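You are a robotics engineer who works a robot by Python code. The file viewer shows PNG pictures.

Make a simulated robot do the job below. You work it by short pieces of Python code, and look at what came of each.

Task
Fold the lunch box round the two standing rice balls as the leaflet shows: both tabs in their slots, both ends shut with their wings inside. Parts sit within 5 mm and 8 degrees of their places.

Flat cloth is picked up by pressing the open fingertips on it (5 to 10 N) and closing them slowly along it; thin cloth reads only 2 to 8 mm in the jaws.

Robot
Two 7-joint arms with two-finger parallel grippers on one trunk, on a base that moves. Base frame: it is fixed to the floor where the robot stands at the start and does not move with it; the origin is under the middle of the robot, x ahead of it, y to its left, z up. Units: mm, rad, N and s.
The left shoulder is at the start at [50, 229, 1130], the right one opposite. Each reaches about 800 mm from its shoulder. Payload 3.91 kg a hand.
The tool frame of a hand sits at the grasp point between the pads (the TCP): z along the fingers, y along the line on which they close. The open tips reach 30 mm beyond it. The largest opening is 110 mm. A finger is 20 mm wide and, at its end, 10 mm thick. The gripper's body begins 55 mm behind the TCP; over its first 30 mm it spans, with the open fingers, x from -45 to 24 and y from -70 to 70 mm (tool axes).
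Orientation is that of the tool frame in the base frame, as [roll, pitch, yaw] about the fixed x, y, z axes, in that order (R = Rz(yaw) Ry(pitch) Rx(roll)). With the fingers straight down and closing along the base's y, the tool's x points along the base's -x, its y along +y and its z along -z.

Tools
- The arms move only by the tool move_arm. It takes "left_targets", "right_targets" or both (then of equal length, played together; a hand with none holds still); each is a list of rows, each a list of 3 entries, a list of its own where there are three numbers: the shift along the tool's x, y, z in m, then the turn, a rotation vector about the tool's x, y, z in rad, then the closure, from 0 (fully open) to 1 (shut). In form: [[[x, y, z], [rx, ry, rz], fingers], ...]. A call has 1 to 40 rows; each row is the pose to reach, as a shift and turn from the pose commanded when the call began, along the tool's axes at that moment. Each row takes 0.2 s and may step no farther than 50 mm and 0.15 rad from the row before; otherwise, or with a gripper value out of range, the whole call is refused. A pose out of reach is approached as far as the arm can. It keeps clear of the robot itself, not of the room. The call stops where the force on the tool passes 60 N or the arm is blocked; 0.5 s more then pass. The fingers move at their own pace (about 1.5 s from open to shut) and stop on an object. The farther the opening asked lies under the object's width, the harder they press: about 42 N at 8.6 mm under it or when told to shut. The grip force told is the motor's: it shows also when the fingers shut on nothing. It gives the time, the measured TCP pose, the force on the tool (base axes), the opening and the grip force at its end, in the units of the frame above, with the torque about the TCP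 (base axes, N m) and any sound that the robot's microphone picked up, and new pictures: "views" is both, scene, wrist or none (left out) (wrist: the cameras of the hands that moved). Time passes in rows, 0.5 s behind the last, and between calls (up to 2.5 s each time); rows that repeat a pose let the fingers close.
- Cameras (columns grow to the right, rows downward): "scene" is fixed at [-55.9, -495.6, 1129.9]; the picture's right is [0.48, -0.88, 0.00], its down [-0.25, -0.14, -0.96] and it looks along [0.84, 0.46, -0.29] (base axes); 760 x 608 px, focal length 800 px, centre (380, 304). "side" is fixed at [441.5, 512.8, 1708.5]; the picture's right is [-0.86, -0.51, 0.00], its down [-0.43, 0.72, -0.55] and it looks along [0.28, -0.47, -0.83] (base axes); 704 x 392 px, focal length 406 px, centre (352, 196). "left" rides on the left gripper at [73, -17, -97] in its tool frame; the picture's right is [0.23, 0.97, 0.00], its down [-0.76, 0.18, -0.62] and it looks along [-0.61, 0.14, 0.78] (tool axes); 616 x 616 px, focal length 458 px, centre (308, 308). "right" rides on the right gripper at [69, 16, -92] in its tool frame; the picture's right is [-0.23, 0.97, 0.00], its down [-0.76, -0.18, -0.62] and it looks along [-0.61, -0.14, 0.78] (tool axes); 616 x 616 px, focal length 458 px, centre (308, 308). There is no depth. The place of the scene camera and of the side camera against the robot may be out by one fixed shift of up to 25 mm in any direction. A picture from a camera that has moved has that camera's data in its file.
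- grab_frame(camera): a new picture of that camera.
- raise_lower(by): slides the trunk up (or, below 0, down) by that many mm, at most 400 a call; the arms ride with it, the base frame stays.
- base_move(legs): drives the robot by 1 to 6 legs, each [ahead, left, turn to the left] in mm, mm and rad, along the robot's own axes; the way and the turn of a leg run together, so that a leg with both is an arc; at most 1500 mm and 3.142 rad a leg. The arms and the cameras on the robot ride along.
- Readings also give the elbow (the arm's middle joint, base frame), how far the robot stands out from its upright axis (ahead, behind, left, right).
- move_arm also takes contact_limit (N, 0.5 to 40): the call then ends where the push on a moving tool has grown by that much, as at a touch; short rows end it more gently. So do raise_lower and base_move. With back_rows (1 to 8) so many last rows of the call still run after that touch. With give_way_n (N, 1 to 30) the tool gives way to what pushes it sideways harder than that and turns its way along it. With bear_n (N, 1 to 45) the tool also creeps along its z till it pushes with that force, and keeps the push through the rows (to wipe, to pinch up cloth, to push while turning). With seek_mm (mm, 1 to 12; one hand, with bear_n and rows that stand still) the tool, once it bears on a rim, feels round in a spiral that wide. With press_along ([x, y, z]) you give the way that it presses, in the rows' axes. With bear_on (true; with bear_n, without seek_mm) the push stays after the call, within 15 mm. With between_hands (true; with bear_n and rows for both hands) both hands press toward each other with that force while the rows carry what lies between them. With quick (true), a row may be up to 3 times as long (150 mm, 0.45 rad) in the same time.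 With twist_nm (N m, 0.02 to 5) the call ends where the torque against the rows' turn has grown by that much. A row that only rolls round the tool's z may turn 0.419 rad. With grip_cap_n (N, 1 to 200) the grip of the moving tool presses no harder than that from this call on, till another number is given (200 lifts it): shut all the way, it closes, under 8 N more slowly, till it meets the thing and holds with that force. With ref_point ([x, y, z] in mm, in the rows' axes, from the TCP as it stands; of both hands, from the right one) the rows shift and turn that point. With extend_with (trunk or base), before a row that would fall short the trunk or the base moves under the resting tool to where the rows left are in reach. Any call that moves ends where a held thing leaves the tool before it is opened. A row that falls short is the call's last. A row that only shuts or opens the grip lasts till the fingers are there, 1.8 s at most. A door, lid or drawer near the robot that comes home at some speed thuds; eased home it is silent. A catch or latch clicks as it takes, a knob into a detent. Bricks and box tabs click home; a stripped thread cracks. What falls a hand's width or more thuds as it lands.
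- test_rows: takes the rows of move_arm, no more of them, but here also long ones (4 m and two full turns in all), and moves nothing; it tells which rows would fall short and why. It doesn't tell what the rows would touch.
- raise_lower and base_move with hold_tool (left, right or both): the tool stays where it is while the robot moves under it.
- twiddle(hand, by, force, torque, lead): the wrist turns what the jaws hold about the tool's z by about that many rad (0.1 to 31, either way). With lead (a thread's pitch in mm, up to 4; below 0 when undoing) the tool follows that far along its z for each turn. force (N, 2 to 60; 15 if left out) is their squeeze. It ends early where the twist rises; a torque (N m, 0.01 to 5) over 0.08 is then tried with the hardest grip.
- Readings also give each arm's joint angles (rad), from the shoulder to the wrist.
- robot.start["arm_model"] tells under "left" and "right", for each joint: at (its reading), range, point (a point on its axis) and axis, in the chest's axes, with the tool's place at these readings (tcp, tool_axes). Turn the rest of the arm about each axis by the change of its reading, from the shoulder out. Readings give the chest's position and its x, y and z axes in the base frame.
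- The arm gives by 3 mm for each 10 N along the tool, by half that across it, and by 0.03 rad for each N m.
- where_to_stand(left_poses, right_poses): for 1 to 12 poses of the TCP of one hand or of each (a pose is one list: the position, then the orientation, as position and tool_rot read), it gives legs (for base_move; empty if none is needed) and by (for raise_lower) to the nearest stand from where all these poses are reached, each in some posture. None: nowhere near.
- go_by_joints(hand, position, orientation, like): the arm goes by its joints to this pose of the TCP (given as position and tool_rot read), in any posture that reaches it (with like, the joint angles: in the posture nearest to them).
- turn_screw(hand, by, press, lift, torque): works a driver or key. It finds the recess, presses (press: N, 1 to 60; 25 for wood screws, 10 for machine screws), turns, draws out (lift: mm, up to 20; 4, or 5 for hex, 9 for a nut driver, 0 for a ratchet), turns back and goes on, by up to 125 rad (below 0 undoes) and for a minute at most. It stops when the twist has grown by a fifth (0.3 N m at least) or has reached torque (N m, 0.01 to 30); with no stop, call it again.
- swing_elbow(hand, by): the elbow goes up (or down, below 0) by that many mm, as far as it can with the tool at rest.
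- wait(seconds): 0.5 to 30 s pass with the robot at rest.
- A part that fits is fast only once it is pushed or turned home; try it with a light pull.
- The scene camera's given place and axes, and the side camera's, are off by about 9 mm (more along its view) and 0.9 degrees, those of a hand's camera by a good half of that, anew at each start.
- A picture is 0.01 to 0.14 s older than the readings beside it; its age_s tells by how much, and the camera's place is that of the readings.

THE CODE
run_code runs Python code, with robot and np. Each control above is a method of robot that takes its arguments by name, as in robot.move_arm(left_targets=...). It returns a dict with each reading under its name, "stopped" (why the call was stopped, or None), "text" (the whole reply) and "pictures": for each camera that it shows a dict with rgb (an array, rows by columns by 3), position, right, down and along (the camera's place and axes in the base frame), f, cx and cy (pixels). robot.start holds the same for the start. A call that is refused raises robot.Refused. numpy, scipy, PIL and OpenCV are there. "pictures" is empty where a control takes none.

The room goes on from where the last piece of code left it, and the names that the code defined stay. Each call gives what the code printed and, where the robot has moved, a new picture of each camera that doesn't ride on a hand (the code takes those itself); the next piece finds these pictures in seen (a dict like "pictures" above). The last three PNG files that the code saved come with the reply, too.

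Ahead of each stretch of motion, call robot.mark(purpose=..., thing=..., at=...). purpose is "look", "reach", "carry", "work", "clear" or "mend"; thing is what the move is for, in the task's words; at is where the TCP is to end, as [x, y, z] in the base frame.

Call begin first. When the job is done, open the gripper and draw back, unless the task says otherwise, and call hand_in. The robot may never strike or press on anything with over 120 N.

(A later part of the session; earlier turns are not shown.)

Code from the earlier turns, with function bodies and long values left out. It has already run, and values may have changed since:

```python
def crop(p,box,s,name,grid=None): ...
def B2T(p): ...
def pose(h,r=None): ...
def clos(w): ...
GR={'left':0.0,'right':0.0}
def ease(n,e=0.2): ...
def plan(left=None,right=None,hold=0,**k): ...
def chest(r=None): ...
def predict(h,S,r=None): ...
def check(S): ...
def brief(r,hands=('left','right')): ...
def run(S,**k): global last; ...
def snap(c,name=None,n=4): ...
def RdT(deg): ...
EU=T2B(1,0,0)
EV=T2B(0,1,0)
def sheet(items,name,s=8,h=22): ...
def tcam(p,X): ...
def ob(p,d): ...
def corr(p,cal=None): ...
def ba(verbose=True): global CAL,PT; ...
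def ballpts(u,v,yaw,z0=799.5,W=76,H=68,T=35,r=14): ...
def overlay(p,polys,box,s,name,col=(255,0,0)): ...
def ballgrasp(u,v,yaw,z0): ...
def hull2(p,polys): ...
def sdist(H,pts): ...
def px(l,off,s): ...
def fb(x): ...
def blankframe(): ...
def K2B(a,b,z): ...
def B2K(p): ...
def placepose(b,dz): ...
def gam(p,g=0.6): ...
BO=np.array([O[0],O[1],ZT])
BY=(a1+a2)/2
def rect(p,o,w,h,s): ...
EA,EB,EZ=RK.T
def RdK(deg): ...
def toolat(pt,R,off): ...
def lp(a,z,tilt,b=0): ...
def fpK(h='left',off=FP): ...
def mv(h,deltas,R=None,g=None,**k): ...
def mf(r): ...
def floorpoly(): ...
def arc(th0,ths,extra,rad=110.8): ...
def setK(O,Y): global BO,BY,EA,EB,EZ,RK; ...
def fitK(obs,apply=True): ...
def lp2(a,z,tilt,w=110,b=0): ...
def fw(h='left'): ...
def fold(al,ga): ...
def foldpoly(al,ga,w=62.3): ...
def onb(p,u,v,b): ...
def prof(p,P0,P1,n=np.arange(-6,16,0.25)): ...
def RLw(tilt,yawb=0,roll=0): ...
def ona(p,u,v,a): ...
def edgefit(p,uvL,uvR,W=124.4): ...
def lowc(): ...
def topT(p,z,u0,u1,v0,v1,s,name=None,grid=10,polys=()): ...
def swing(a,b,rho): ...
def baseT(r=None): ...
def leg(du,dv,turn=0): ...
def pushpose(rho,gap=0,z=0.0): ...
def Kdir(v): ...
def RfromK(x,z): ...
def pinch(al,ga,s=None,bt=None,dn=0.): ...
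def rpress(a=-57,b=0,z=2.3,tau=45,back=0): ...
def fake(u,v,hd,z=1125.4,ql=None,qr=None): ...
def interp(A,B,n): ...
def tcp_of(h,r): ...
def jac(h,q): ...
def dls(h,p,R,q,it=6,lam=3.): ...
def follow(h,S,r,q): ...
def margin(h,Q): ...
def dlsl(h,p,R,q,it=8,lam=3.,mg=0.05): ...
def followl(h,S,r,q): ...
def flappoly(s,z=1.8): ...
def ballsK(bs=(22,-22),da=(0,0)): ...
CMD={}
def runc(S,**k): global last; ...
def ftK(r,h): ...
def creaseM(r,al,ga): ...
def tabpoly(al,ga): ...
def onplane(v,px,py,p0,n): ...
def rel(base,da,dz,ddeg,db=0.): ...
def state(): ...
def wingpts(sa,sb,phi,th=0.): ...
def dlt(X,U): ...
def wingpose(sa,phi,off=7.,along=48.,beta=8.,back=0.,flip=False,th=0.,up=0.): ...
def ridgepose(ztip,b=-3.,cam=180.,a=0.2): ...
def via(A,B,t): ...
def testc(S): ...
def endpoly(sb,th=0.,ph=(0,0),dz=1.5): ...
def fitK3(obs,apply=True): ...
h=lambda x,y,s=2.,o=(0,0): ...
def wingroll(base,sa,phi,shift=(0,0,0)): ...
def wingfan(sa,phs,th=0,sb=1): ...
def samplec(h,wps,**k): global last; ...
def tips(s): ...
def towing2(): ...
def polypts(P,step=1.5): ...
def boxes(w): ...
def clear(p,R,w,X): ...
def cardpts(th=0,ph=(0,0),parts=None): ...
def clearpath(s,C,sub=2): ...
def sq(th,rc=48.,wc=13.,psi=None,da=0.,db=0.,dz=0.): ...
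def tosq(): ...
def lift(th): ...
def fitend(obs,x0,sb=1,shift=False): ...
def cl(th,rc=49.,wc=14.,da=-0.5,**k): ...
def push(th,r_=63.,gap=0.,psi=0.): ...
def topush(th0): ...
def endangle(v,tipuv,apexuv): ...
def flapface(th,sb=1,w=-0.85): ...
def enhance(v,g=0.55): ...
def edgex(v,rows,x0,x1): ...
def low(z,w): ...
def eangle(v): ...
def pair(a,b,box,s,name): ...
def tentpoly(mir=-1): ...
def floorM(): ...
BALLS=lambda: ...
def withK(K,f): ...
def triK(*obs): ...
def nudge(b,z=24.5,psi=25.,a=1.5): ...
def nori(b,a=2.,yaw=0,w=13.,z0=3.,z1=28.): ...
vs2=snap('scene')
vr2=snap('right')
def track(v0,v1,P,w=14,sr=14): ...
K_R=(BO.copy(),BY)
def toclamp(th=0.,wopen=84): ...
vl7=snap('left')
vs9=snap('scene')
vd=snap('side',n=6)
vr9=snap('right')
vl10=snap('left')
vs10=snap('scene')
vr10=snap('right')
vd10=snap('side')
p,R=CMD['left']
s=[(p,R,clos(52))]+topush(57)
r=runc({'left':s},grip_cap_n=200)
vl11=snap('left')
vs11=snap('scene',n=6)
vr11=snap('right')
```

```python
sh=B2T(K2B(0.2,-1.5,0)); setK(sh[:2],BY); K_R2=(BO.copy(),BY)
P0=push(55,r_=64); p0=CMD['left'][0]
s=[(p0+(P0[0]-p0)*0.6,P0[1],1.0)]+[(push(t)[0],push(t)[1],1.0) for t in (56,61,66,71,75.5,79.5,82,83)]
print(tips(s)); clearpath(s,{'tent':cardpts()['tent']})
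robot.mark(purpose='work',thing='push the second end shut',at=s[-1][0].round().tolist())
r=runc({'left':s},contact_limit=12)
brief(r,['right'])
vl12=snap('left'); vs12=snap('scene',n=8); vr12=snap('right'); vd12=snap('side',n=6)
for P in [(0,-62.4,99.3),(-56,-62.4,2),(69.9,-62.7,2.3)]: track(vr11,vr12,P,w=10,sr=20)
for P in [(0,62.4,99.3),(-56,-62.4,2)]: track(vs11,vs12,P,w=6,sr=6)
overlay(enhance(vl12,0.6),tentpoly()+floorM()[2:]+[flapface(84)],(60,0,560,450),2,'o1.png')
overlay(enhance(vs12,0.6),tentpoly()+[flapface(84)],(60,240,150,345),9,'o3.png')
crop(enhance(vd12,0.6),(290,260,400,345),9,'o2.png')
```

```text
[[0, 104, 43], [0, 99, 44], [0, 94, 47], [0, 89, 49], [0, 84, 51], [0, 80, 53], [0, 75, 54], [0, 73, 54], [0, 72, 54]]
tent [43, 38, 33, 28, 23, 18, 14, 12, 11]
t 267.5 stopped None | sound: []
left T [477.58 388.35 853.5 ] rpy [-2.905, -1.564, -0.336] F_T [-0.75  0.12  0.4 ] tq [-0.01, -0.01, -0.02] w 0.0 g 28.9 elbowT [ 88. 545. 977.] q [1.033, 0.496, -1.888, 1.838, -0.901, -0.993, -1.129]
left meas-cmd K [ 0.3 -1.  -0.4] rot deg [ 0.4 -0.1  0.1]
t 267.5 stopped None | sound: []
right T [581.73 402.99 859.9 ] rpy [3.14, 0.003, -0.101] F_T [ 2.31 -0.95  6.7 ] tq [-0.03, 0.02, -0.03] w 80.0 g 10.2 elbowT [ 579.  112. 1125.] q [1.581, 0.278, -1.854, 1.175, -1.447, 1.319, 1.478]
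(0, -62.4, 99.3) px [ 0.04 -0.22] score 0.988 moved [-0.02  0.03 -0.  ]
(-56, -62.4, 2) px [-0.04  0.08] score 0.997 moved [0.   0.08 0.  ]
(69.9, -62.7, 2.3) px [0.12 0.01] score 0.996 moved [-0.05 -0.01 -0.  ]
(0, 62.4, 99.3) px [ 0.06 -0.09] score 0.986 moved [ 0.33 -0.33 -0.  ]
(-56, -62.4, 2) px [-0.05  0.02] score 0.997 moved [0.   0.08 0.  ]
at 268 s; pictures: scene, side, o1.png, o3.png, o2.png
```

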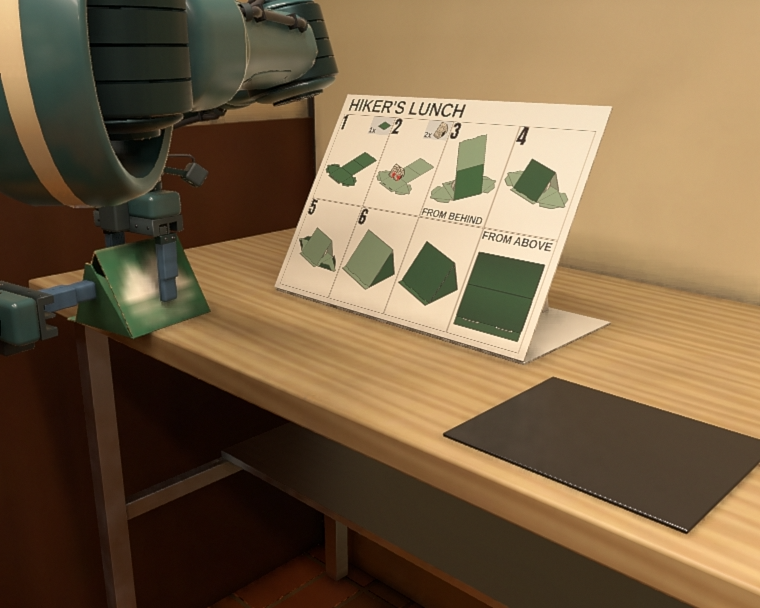

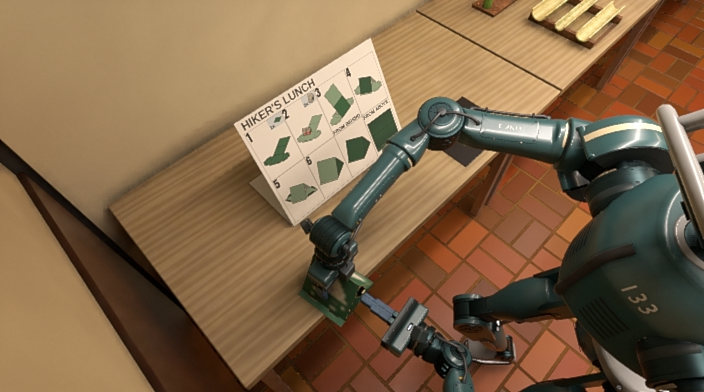

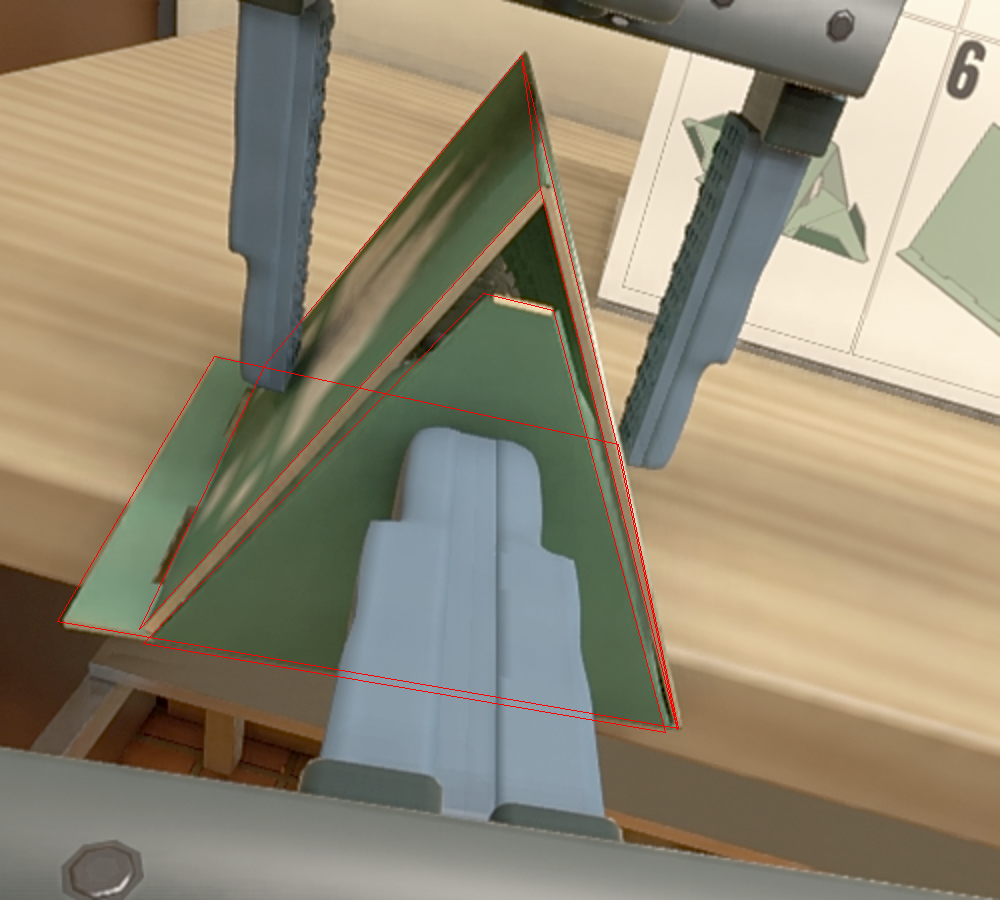

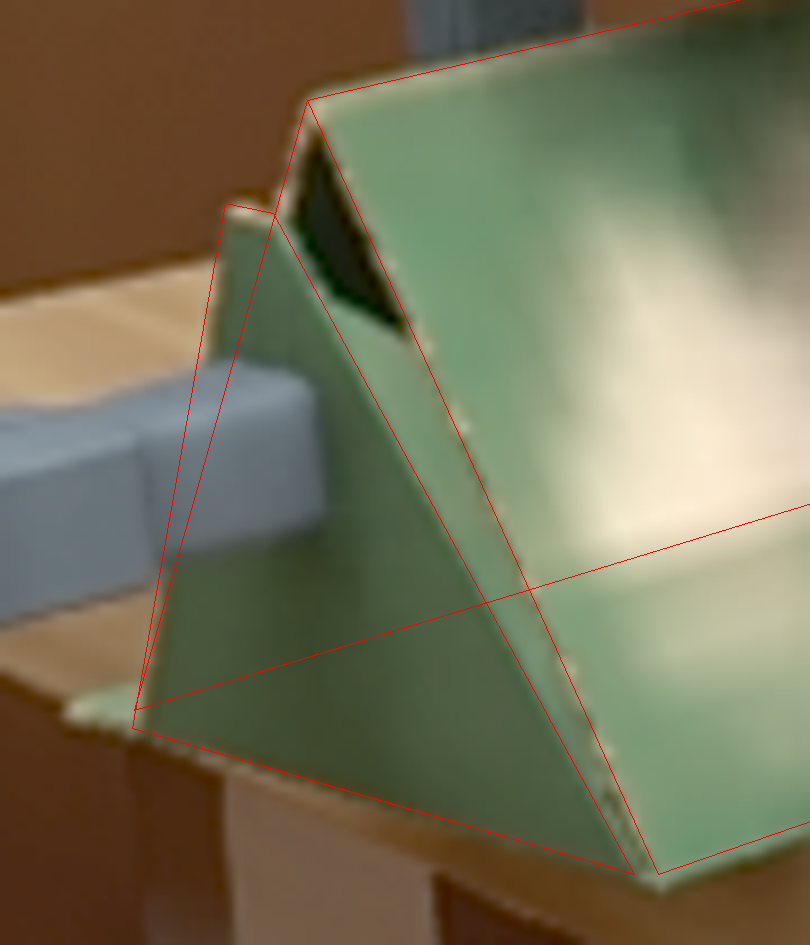

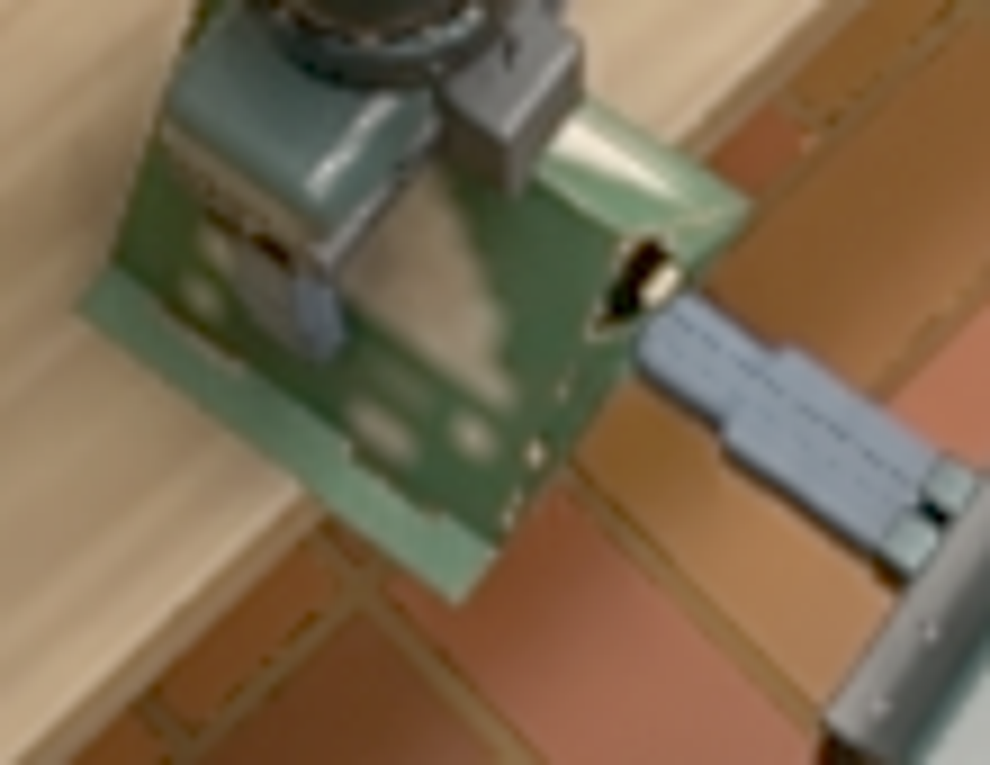

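```python
s=[(push(t)[0],push(t)[1],1.0) for t in (84.8,87,88.6,89.4)]
robot.mark(purpose='work',thing='push the second end shut',at=s[-1][0].round().tolist())
r=runc({'left':s},contact_limit=12)
brief(r,['right'])
vl13=snap('left'); vs13=snap('scene',n=8); vr13=snap('right')
for P in [(0,-62.4,99.3),(-56,-62.4,2),(69.9,-62.7,2.3)]: track(vr11,vr13,P,w=10,sr=20)
p,R=pose('left'); print('tip',B2K(p+R@np.array([9.5,0,30])))
overlay(enhance(vl13,0.6),tentpoly()+floorM()[2:]+[flapface(90)],(60,0,560,450),2,'o1.png')
overlay(enhance(vs13,0.6),tentpoly()+[flapface(90)],(60,240,150,345),9,'o3.png')
crop(enhance(vs13,0.6),(60,240,150,345),9,'o2.png')
```

```text
t 269.0 stopped None | sound: []
left T [483.85 389.66 853.4 ] rpy [-2.838, -1.564, -0.404] F_T [0.24 0.68 0.2 ] tq [0.03, 0.01, -0.01] w 0.0 g 29.5 elbowT [ 88. 544. 972.] q [1.035, 0.48, -1.881, 1.815, -0.895, -0.983, -1.126]
left meas-cmd K [ 0.7 -0.4 -1.1] rot deg [ 0.4 -0.1  0. ]
t 269.0 stopped None | sound: []
right T [581.73 402.99 859.9 ] rpy [3.14, 0.003, -0.101] F_T [ 1.85 -0.35  6.4 ] tq [-0.03, -0.06, 0.03] w 80.0 g 10.2 elbowT [ 579.  112. 1125.] q [1.581, 0.278, -1.854, 1.176, -1.447, 1.318, 1.48]
(0, -62.4, 99.3) px [ 0.11 -0.34] score 0.977 moved [-0.09  0.03 -0.  ]
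(-56, -62.4, 2) px [0.   0.07] score 0.998 moved [-0.09  0.07  0.  ]
(69.9, -62.7, 2.3) px [0.17 0.01] score 0.996 moved [-0.07 -0.05 -0.  ]
tip [ 0.67 64.06 63.21]
at 269 s; pictures: scene, side, o1.png, o3.png, o2.png
```

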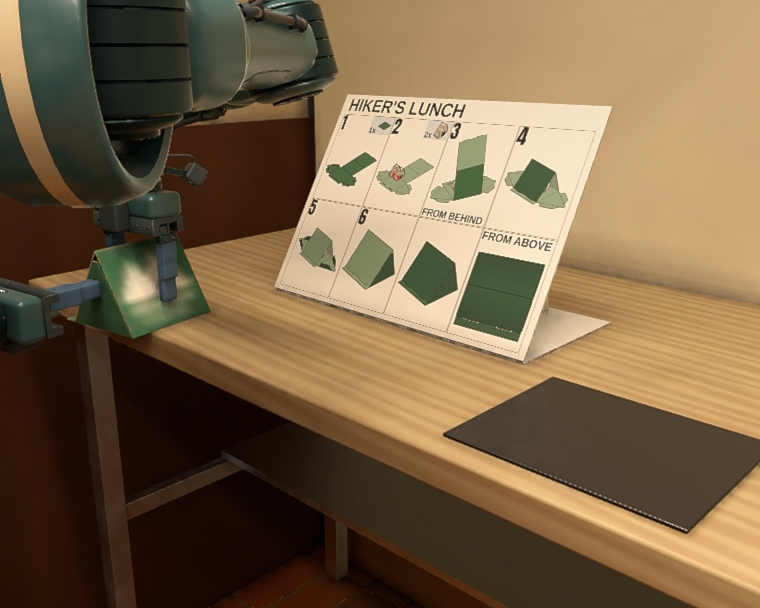

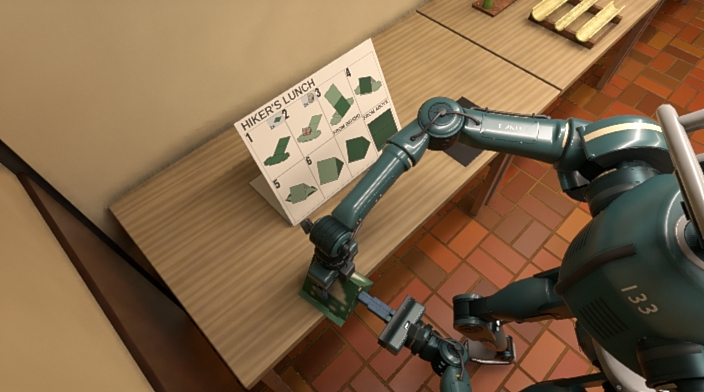

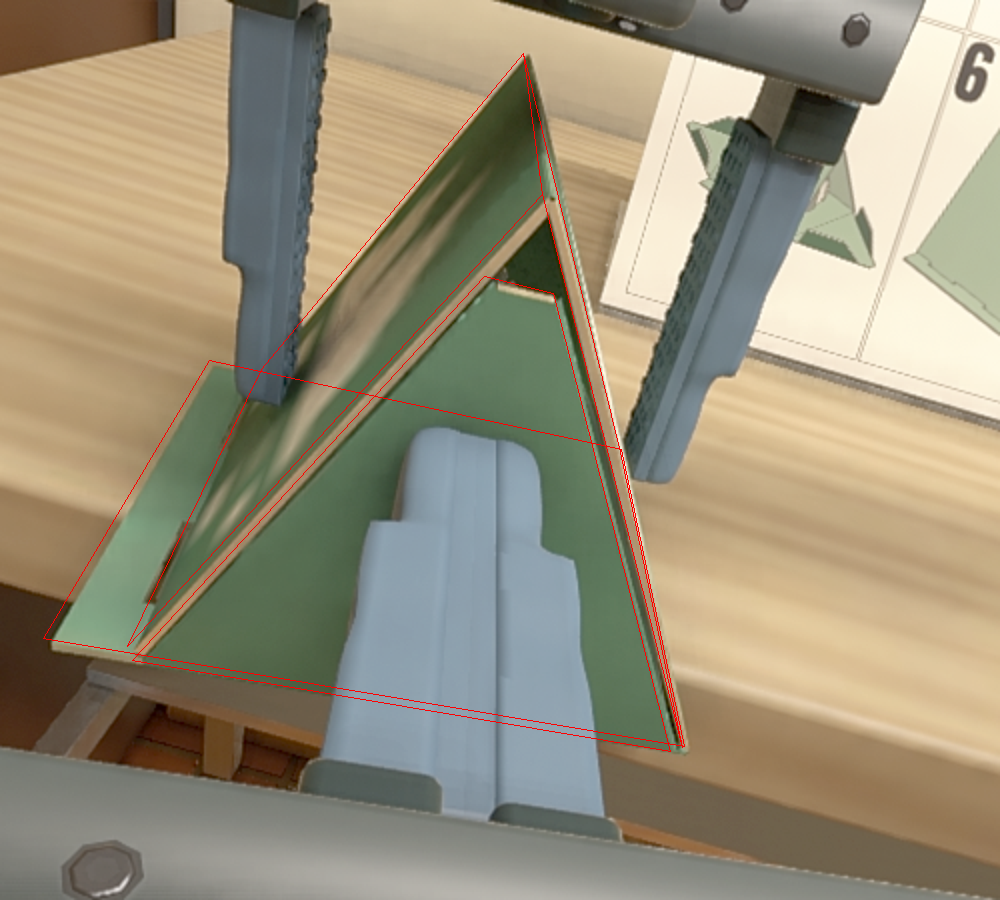

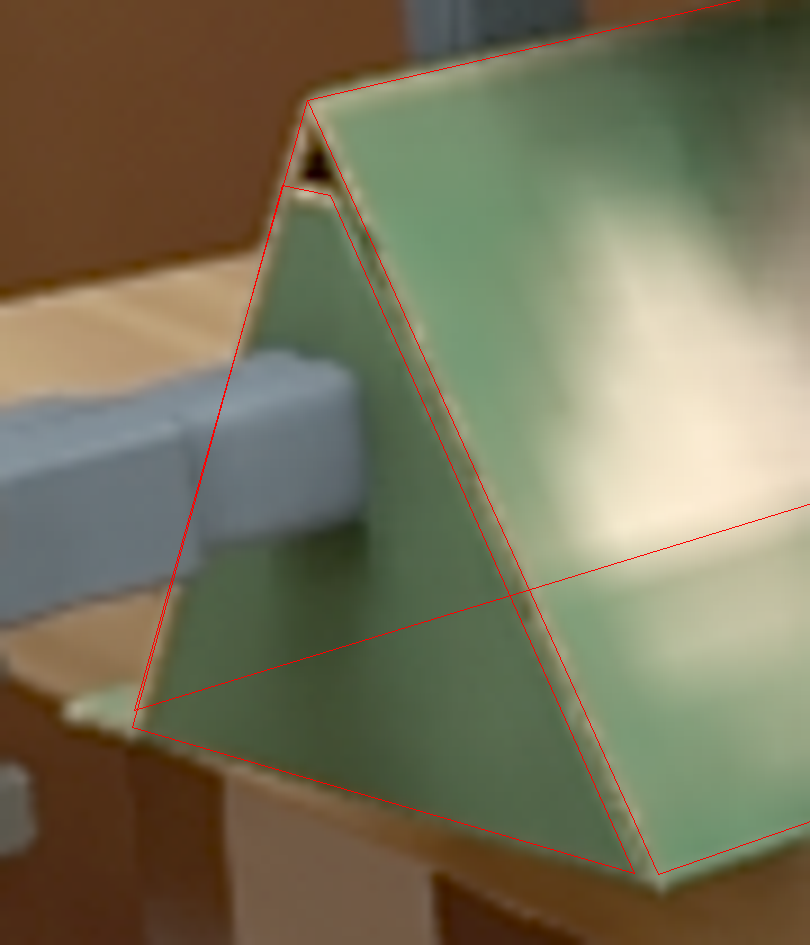

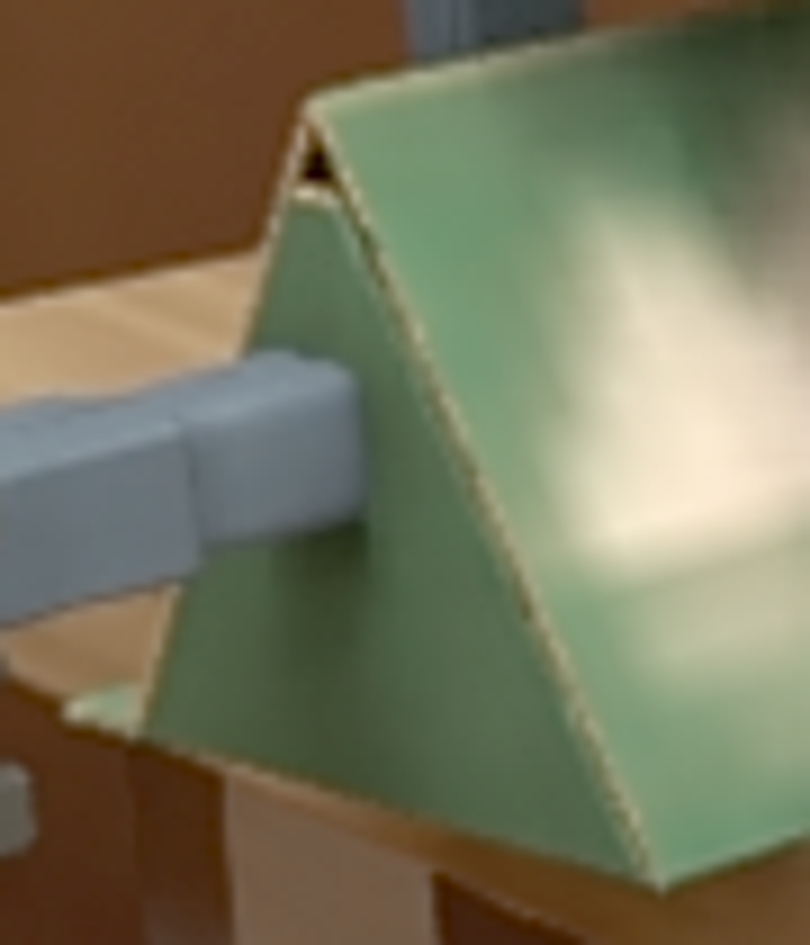

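```python
crop(enhance(vl7,0.5),(100,285,200,360),9,'o1.png')
overlay(enhance(vl7,0.5),withK(K_R,lambda:[[K2B(*(B2K(x)*[1,1,0]+[0,0,z])) for x in P] for P in floorM() for z in (0.6,)]),(100,285,200,360),9,'o2.png')
for P in floorM(): print(np.array([B2K(x) for x in P]).round(1).tolist(), [round(B2T(x)[0],1) for x in P])
```

```text
[[58.0, 17.0, 1.8], [53.4, 17.0, 1.8], [53.4, 47.0, 1.8], [58.0, 47.0, 1.8]] [np.float64(551.4), np.float64(552.1), np.float64(522.4), np.float64(521.8)]
[[58.0, -17.0, 1.8], [53.4, -17.0, 1.8], [53.4, -47.0, 1.8], [58.0, -47.0, 1.8]] [np.float64(585.0), np.float64(585.7), np.float64(615.4), np.float64(614.7)]
[[69.9, 62.7, 2.3], [-56.4, 62.7, 2.3], [-56.4, -62.7, 2.3], [69.9, -62.7, 2.3]] [np.float64(504.4), np.float64(523.6), np.float64(647.5), np.float64(628.4)]
at 269 s; pictures: o1.png, o2.png
```

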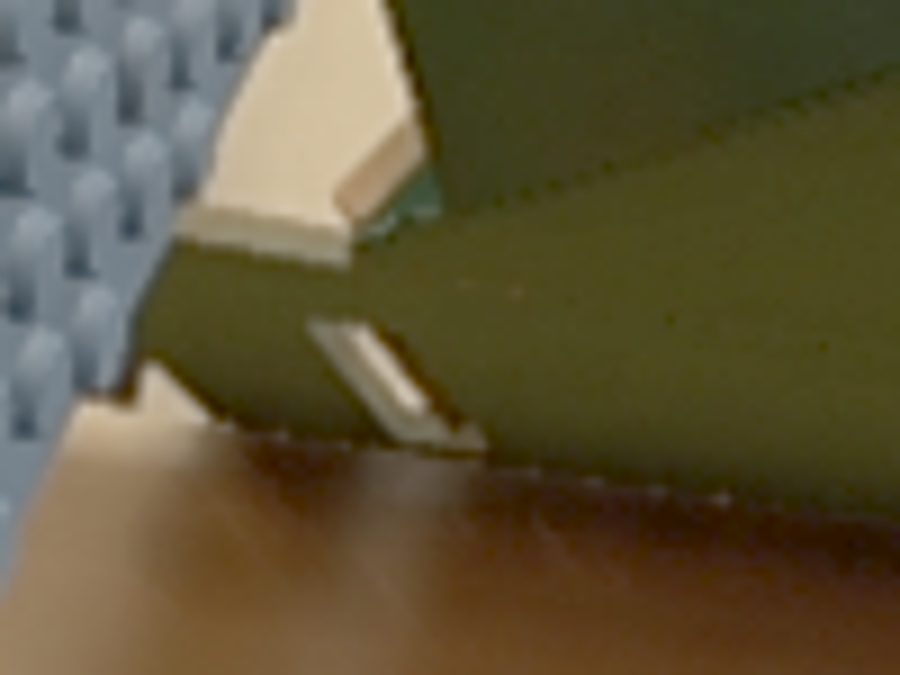

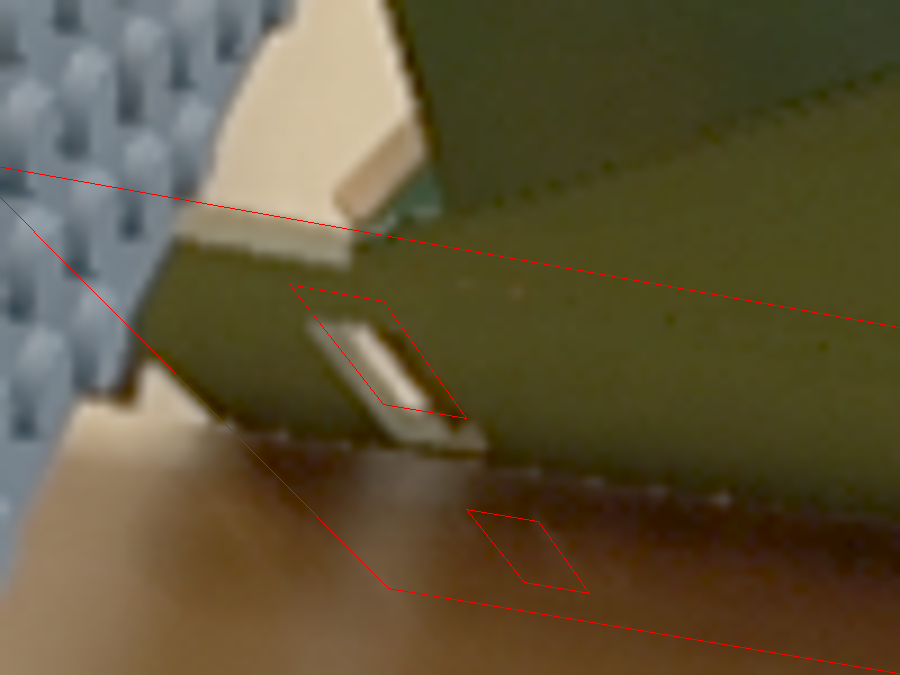

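```python
p,R=CMD['left']; pr,Rr=CMD['right']
ts=[0.15,0.5,0.85,1.0]
robot.mark(purpose='clear',thing='second end',at=(p-R[:,2]*35).round().tolist())
r=runc({'left':[(p-R[:,2]*35*t,R,1.0) for t in ts],'right':[(pr+EZ*1.7*t,Rr,clos(76)) for t in ts]})
vl14=snap('left'); vs14=snap('scene',n=8); vr14=snap('right')
for P in [(0,-62.4,99.3),(-56,-62.4,2),(69.9,-62.7,2.3)]: track(vr11,vr14,P,w=10,sr=20)
overlay(enhance(vl14,0.6),tentpoly()+floorM()[2:]+[flapface(90)],(60,0,560,450),2,'o1.png')
overlay(enhance(vs14,0.6),tentpoly()+[flapface(90)],(60,240,150,345),9,'o3.png')
crop(enhance(vs14,0.6),(60,240,150,345),9,'o2.png')
```

```text
t 270.3 stopped None | sound: []
left T [449.03 382.92 853.7 ] rpy [-2.811, -1.562, -0.428] F_T [ 0.26  1.41 -0.2 ] tq [0.02, 0.01, -0.03] w 0.0 g 29.2 elbowT [ 65. 549. 972.] q [1.004, 0.555, -1.904, 1.925, -0.937, -1.028, -1.155]
right T [581.41 403.01 860.  ] rpy [3.14, 0.005, -0.101] F_T [ 0.32 -0.85  3.  ] tq [0.02, -0.06, 0.04] w 80.0 g 9.7 elbowT [ 579.  112. 1125.] q [1.581, 0.278, -1.854, 1.176, -1.447, 1.319, 1.48]
left meas-cmd K [-0.7  0.1 -0.8] rot deg [ 0.5 -0.2  0.2]
right meas-cmd K [-0.2  0.2  1.5] rot deg [0.3 0.1 0. ]
(0, -62.4, 99.3) px [ 0.08 -0.15] score 0.993 moved [-0.01  0.31 -0.  ]
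(-56, -62.4, 2) px [-0.06  0.05] score 0.997 moved [-0.03  0.39  0.  ]
(69.9, -62.7, 2.3) px [ 0.04 -0.02] score 0.997 moved [ 0.01  0.24 -0.  ]
at 270 s; pictures: scene, side, o1.png, o3.png, o2.png
```

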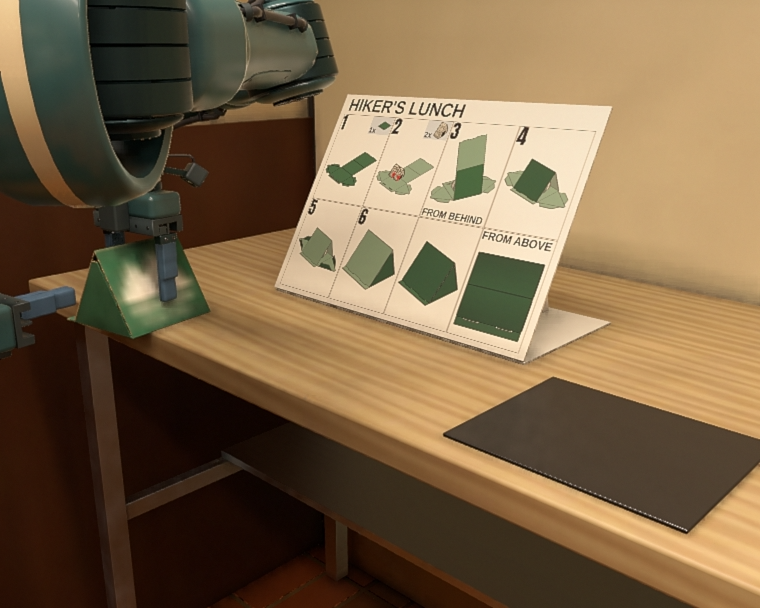

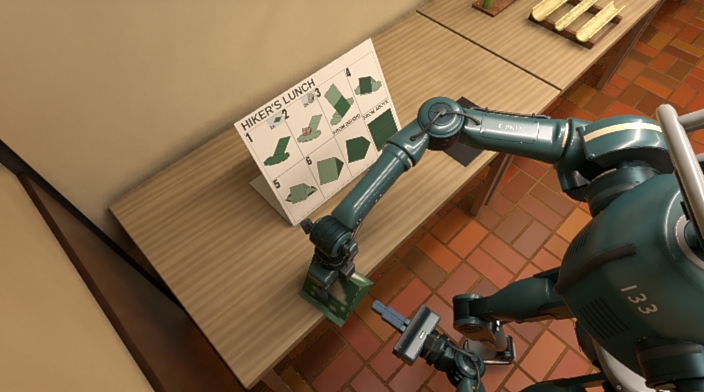

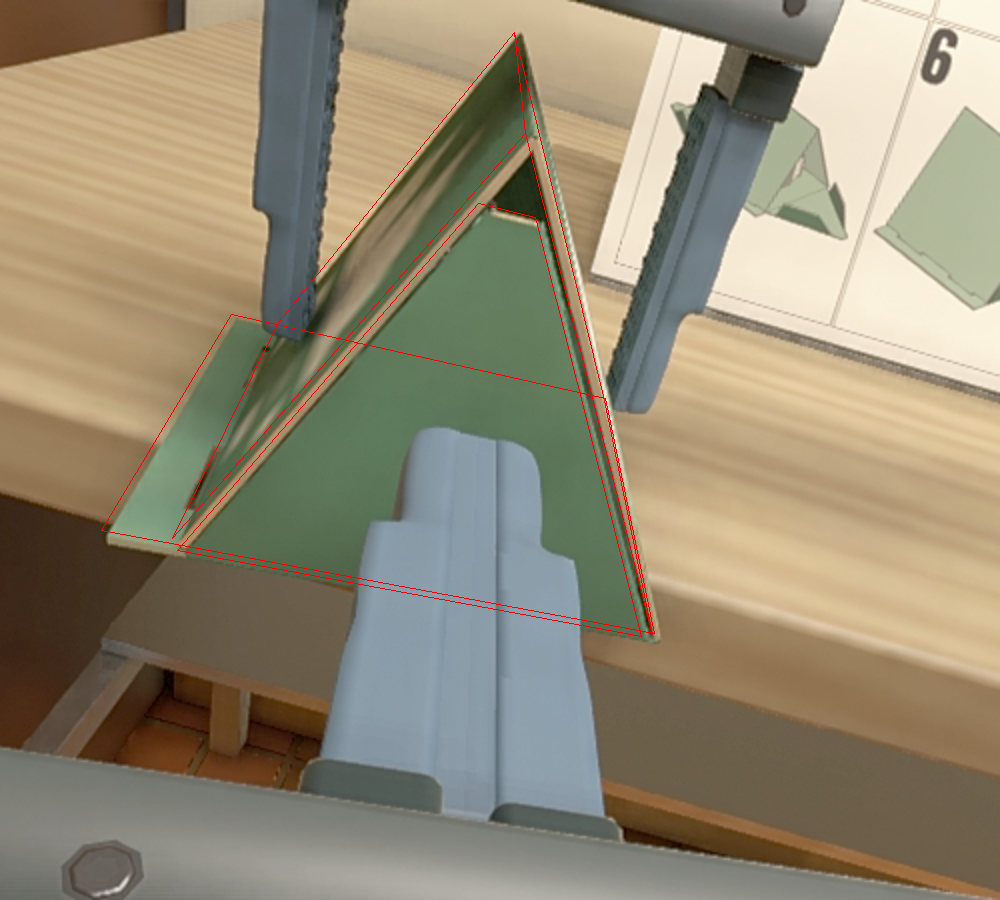

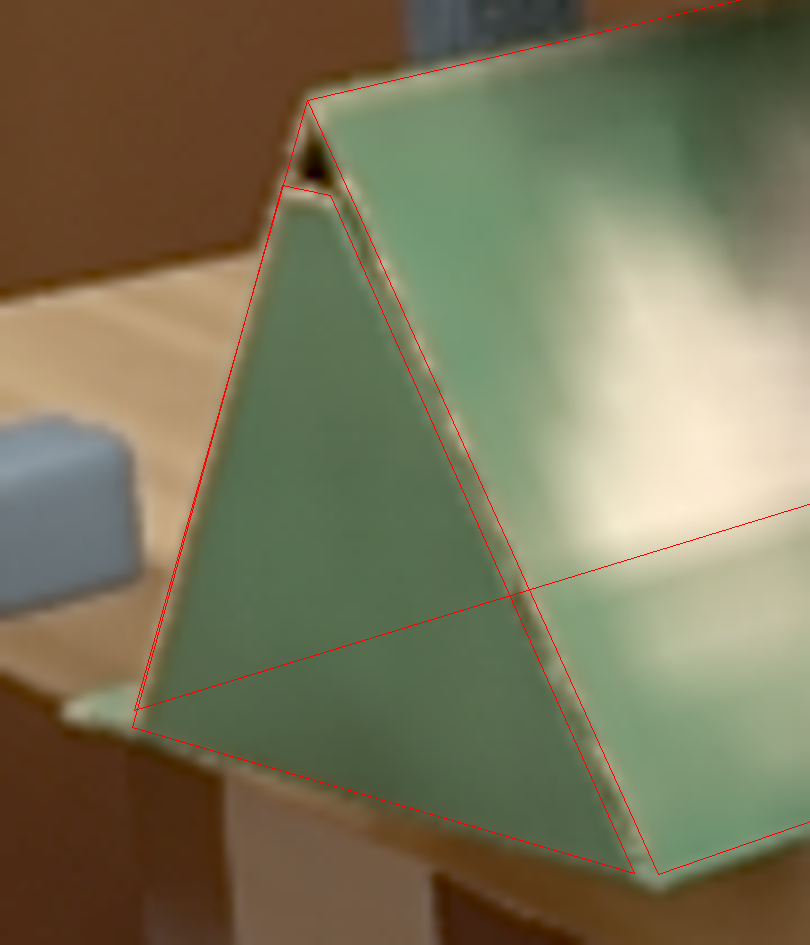

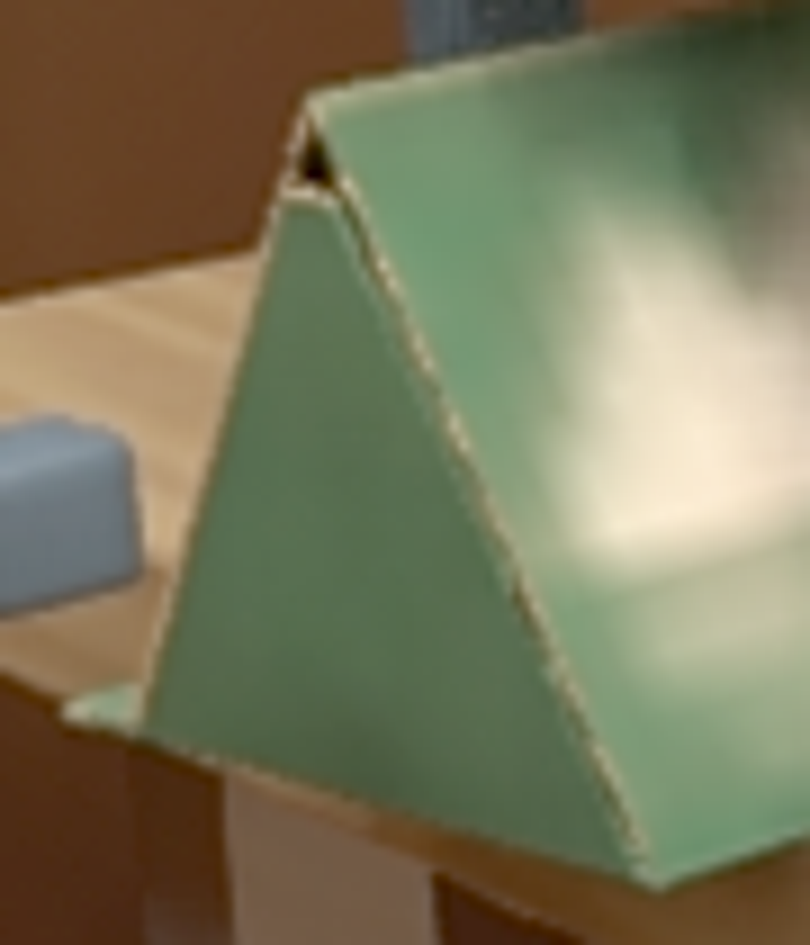

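```python
pr,Rr=CMD['right']; D=EU*70+EV*8
s=[(pr+D*t+EZ*1.1*min(1,(i+1)/2),Rr,clos(76)) for i,t in enumerate(ease(18,0.2))]
testc({'right':s})
robot.mark(purpose='carry',thing='lunch box, back from the table edge',at=s[-1][0].round().tolist())
r=runc({'right':s},contact_limit=6)
p,R=pose('right'); 
vl15=snap('left'); vs15=snap('scene',n=8); vr15=snap('right')
K_old=(BO.copy(),BY)
d=B2T(vr15['tcp'])-B2T(vr14['tcp']); print(d); setK(BO[:2]+d[:2],BY)
overlay(enhance(vr15,0.6),tentpoly()+floorM()+[flapface(96.4,-1)],(0,0,616,450),1.6,'o1.png')
overlay(enhance(vs15,0.6),tentpoly()+[flapface(90)],(80,215,280,345),5,'o3.png')
overlay(enhance(vl15,0.6),tentpoly()+floorM()[2:]+[flapface(90)],(130,0,430,270),3.2,'o2.png')
```

```text
test: every row is in reach [18]
t 274.2 stopped None | sound: []
right T [649.89 410.6  859.3 ] rpy [3.139, 0.009, -0.099] F_T [-1.7   0.18  2.5 ] tq [0.0, 0.08, -0.06] w 80.1 g 8.7 elbowT [ 570.  131. 1110.] q [1.538, 0.211, -1.824, 0.826, -1.407, 1.363, 1.199]
right meas-cmd K [-0.4  1.7 -0.3] rot deg [0.5 0.1 0.1]
[68.48  7.59 -0.7 ]
at 274 s; pictures: scene, side, o1.png, o3.png, o2.png
```

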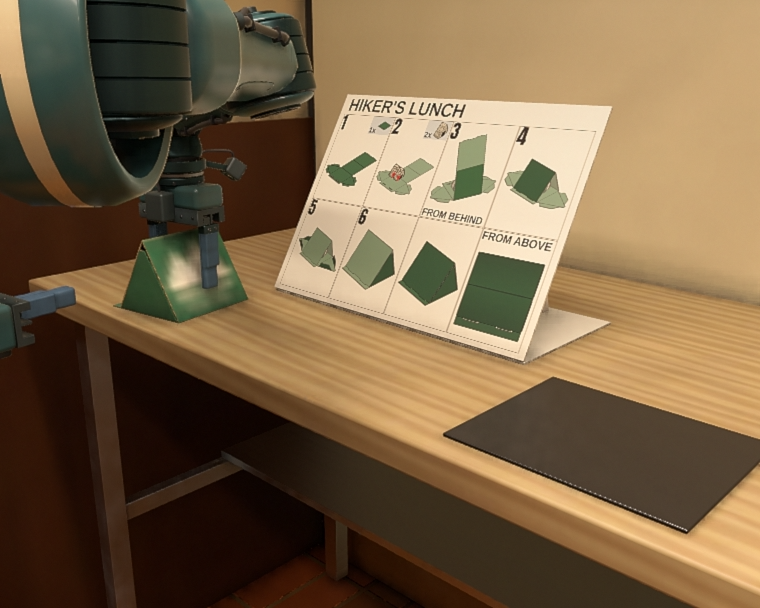

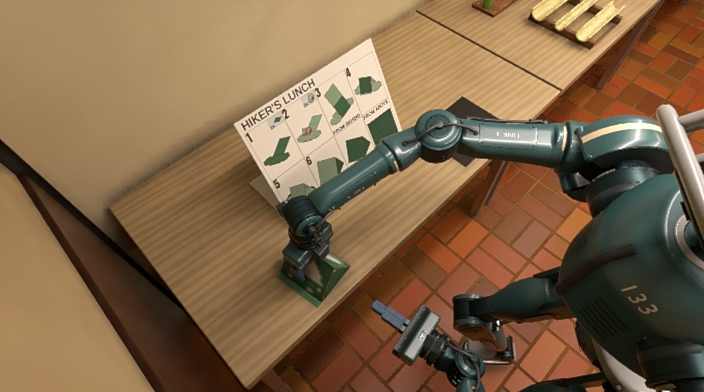

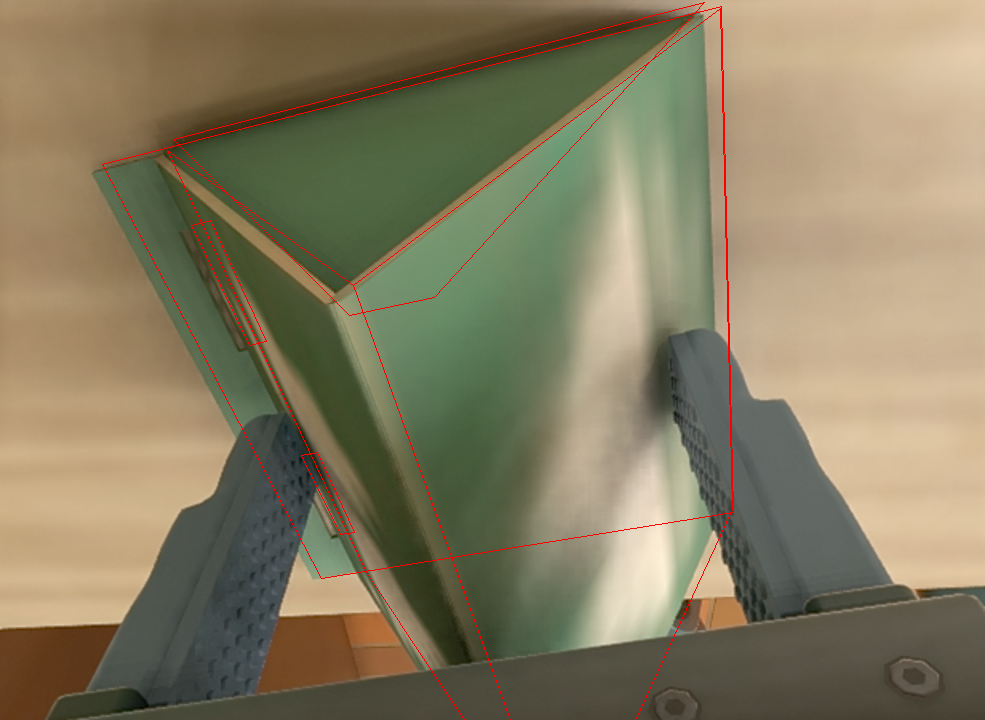

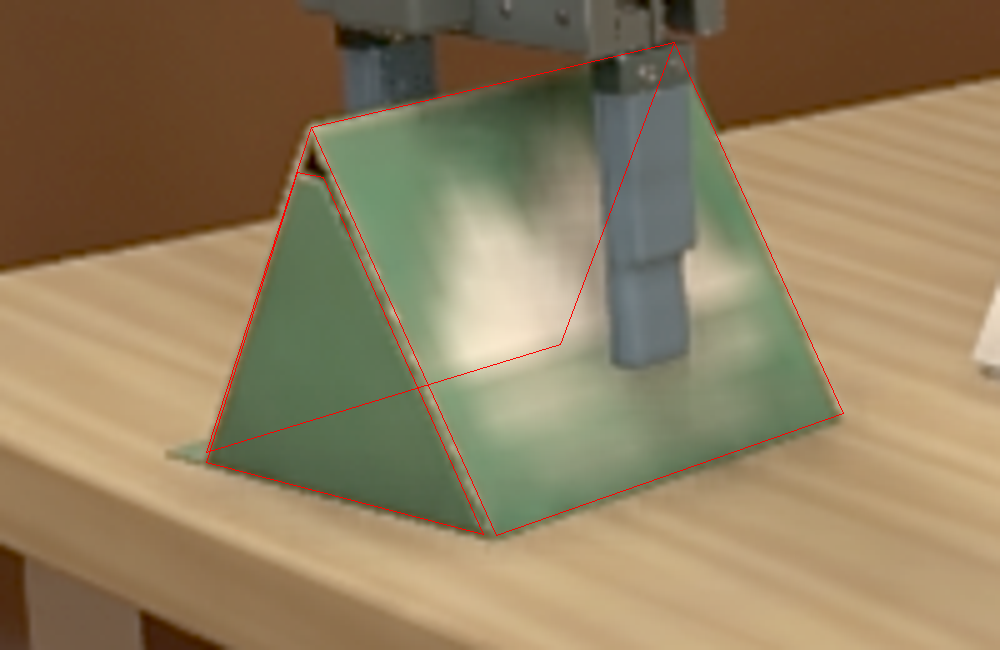

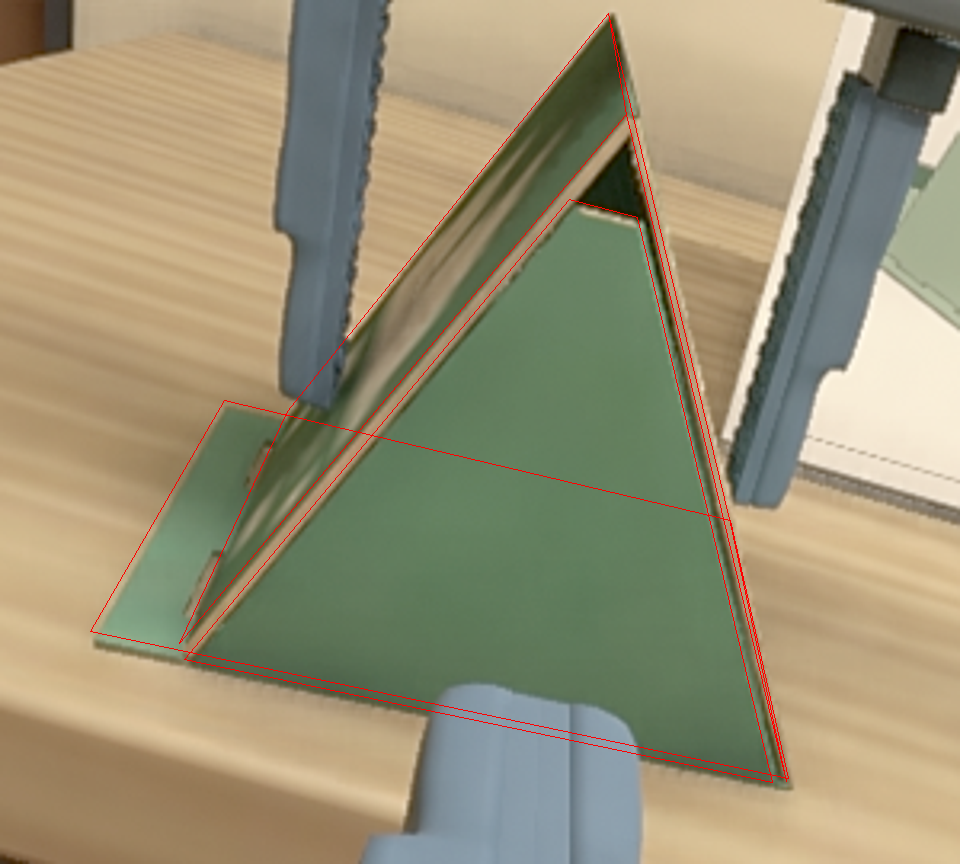

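```python
pr,Rr=CMD['right']; pl,Rl=CMD['left']
robot.mark(purpose='clear',thing='lunch box',at=(pr+EZ*150-EU*70-EV*30).round().tolist())
r=runc({'right':[(pr,Rr,clos(104))]},grip_cap_n=200)
vr16=snap('right'); vl16=snap('left')
sR=samplec('right',[(pr+EZ*85,Rr,clos(110)),(pr+EZ*150-EU*70-EV*30,Rr,clos(110))],n=10,e=0.25)
sL=samplec('left',[(pl-Rl[:,2]*70+EZ*15,Rl,clos(110))],n=10,e=0.25)
sR=[(p,R,clos(110)) for p,R,g in sR]
clearpath(sR,{'tent':cardpts(90,(90,90))['tent']}); testc({'left':sL,'right':sR})
r=runc({'left':sL,'right':sR})
vl17=snap('left'); vs17=snap('scene',n=8); vr17=snap('right'); vd17=snap('side',n=6)
crop(enhance(vr16,0.6),(0,0,616,450),1.6,'o1.png')
overlay(enhance(vs17,0.6),tentpoly()+[flapface(90)],(80,215,280,345),5,'o3.png')
crop(enhance(vr17,0.6),(0,0,616,450),1.6,'o2.png')
```

```text
t 275.0 stopped None | sound: []
right T [650.1  411.79 858.9 ] rpy [3.137, 0.009, -0.099] F_T [-0.32  0.43 -0.2 ] tq [-0.02, 0.01, -0.01] w 104.1 g 0.1 elbowT [ 570.  130. 1106.] q [1.536, 0.209, -1.826, 0.822, -1.408, 1.363, 1.196]
right meas-cmd K [ 0.8  1.3 -0.7] rot deg [0.5 0.3 0.1]
tent [17, 26, 38, 49, 58, 65, 72, 80, 85, 88]
test: every row is in reach [10, 10]
t 277.5 stopped None | sound: []
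left T [380.25 372.88 868.4 ] rpy [2.723, -1.562, 0.317] F_T [ 0.27 -0.24  0.1 ] tq [0.01, -0.02, 0.03] w 109.7 g 0.1 elbowT [ 15. 565. 976.] q [0.972, 0.717, -1.97, 2.157, -1.019, -1.11, -1.21]
right T [ 582.88  380.56 1009.  ] rpy [3.139, 0.008, -0.099] F_T [0.12 0.34 0.2 ] tq [0.0, 0.01, -0.01] w 109.9 g 0.1 elbowT [ 589.   79. 1196.] q [1.822, 0.372, -1.733, 1.288, -1.319, 1.574, 1.496]
left meas-cmd K [-0.2 -0.4 -1.1] rot deg [ 0.5  0.2 -0. ]
right meas-cmd K [-0.9 -1.2 -0.6] rot deg [0.5 0.1 0.1]
at 277 s; pictures: scene, side, o1.png, o3.png, o2.png
```

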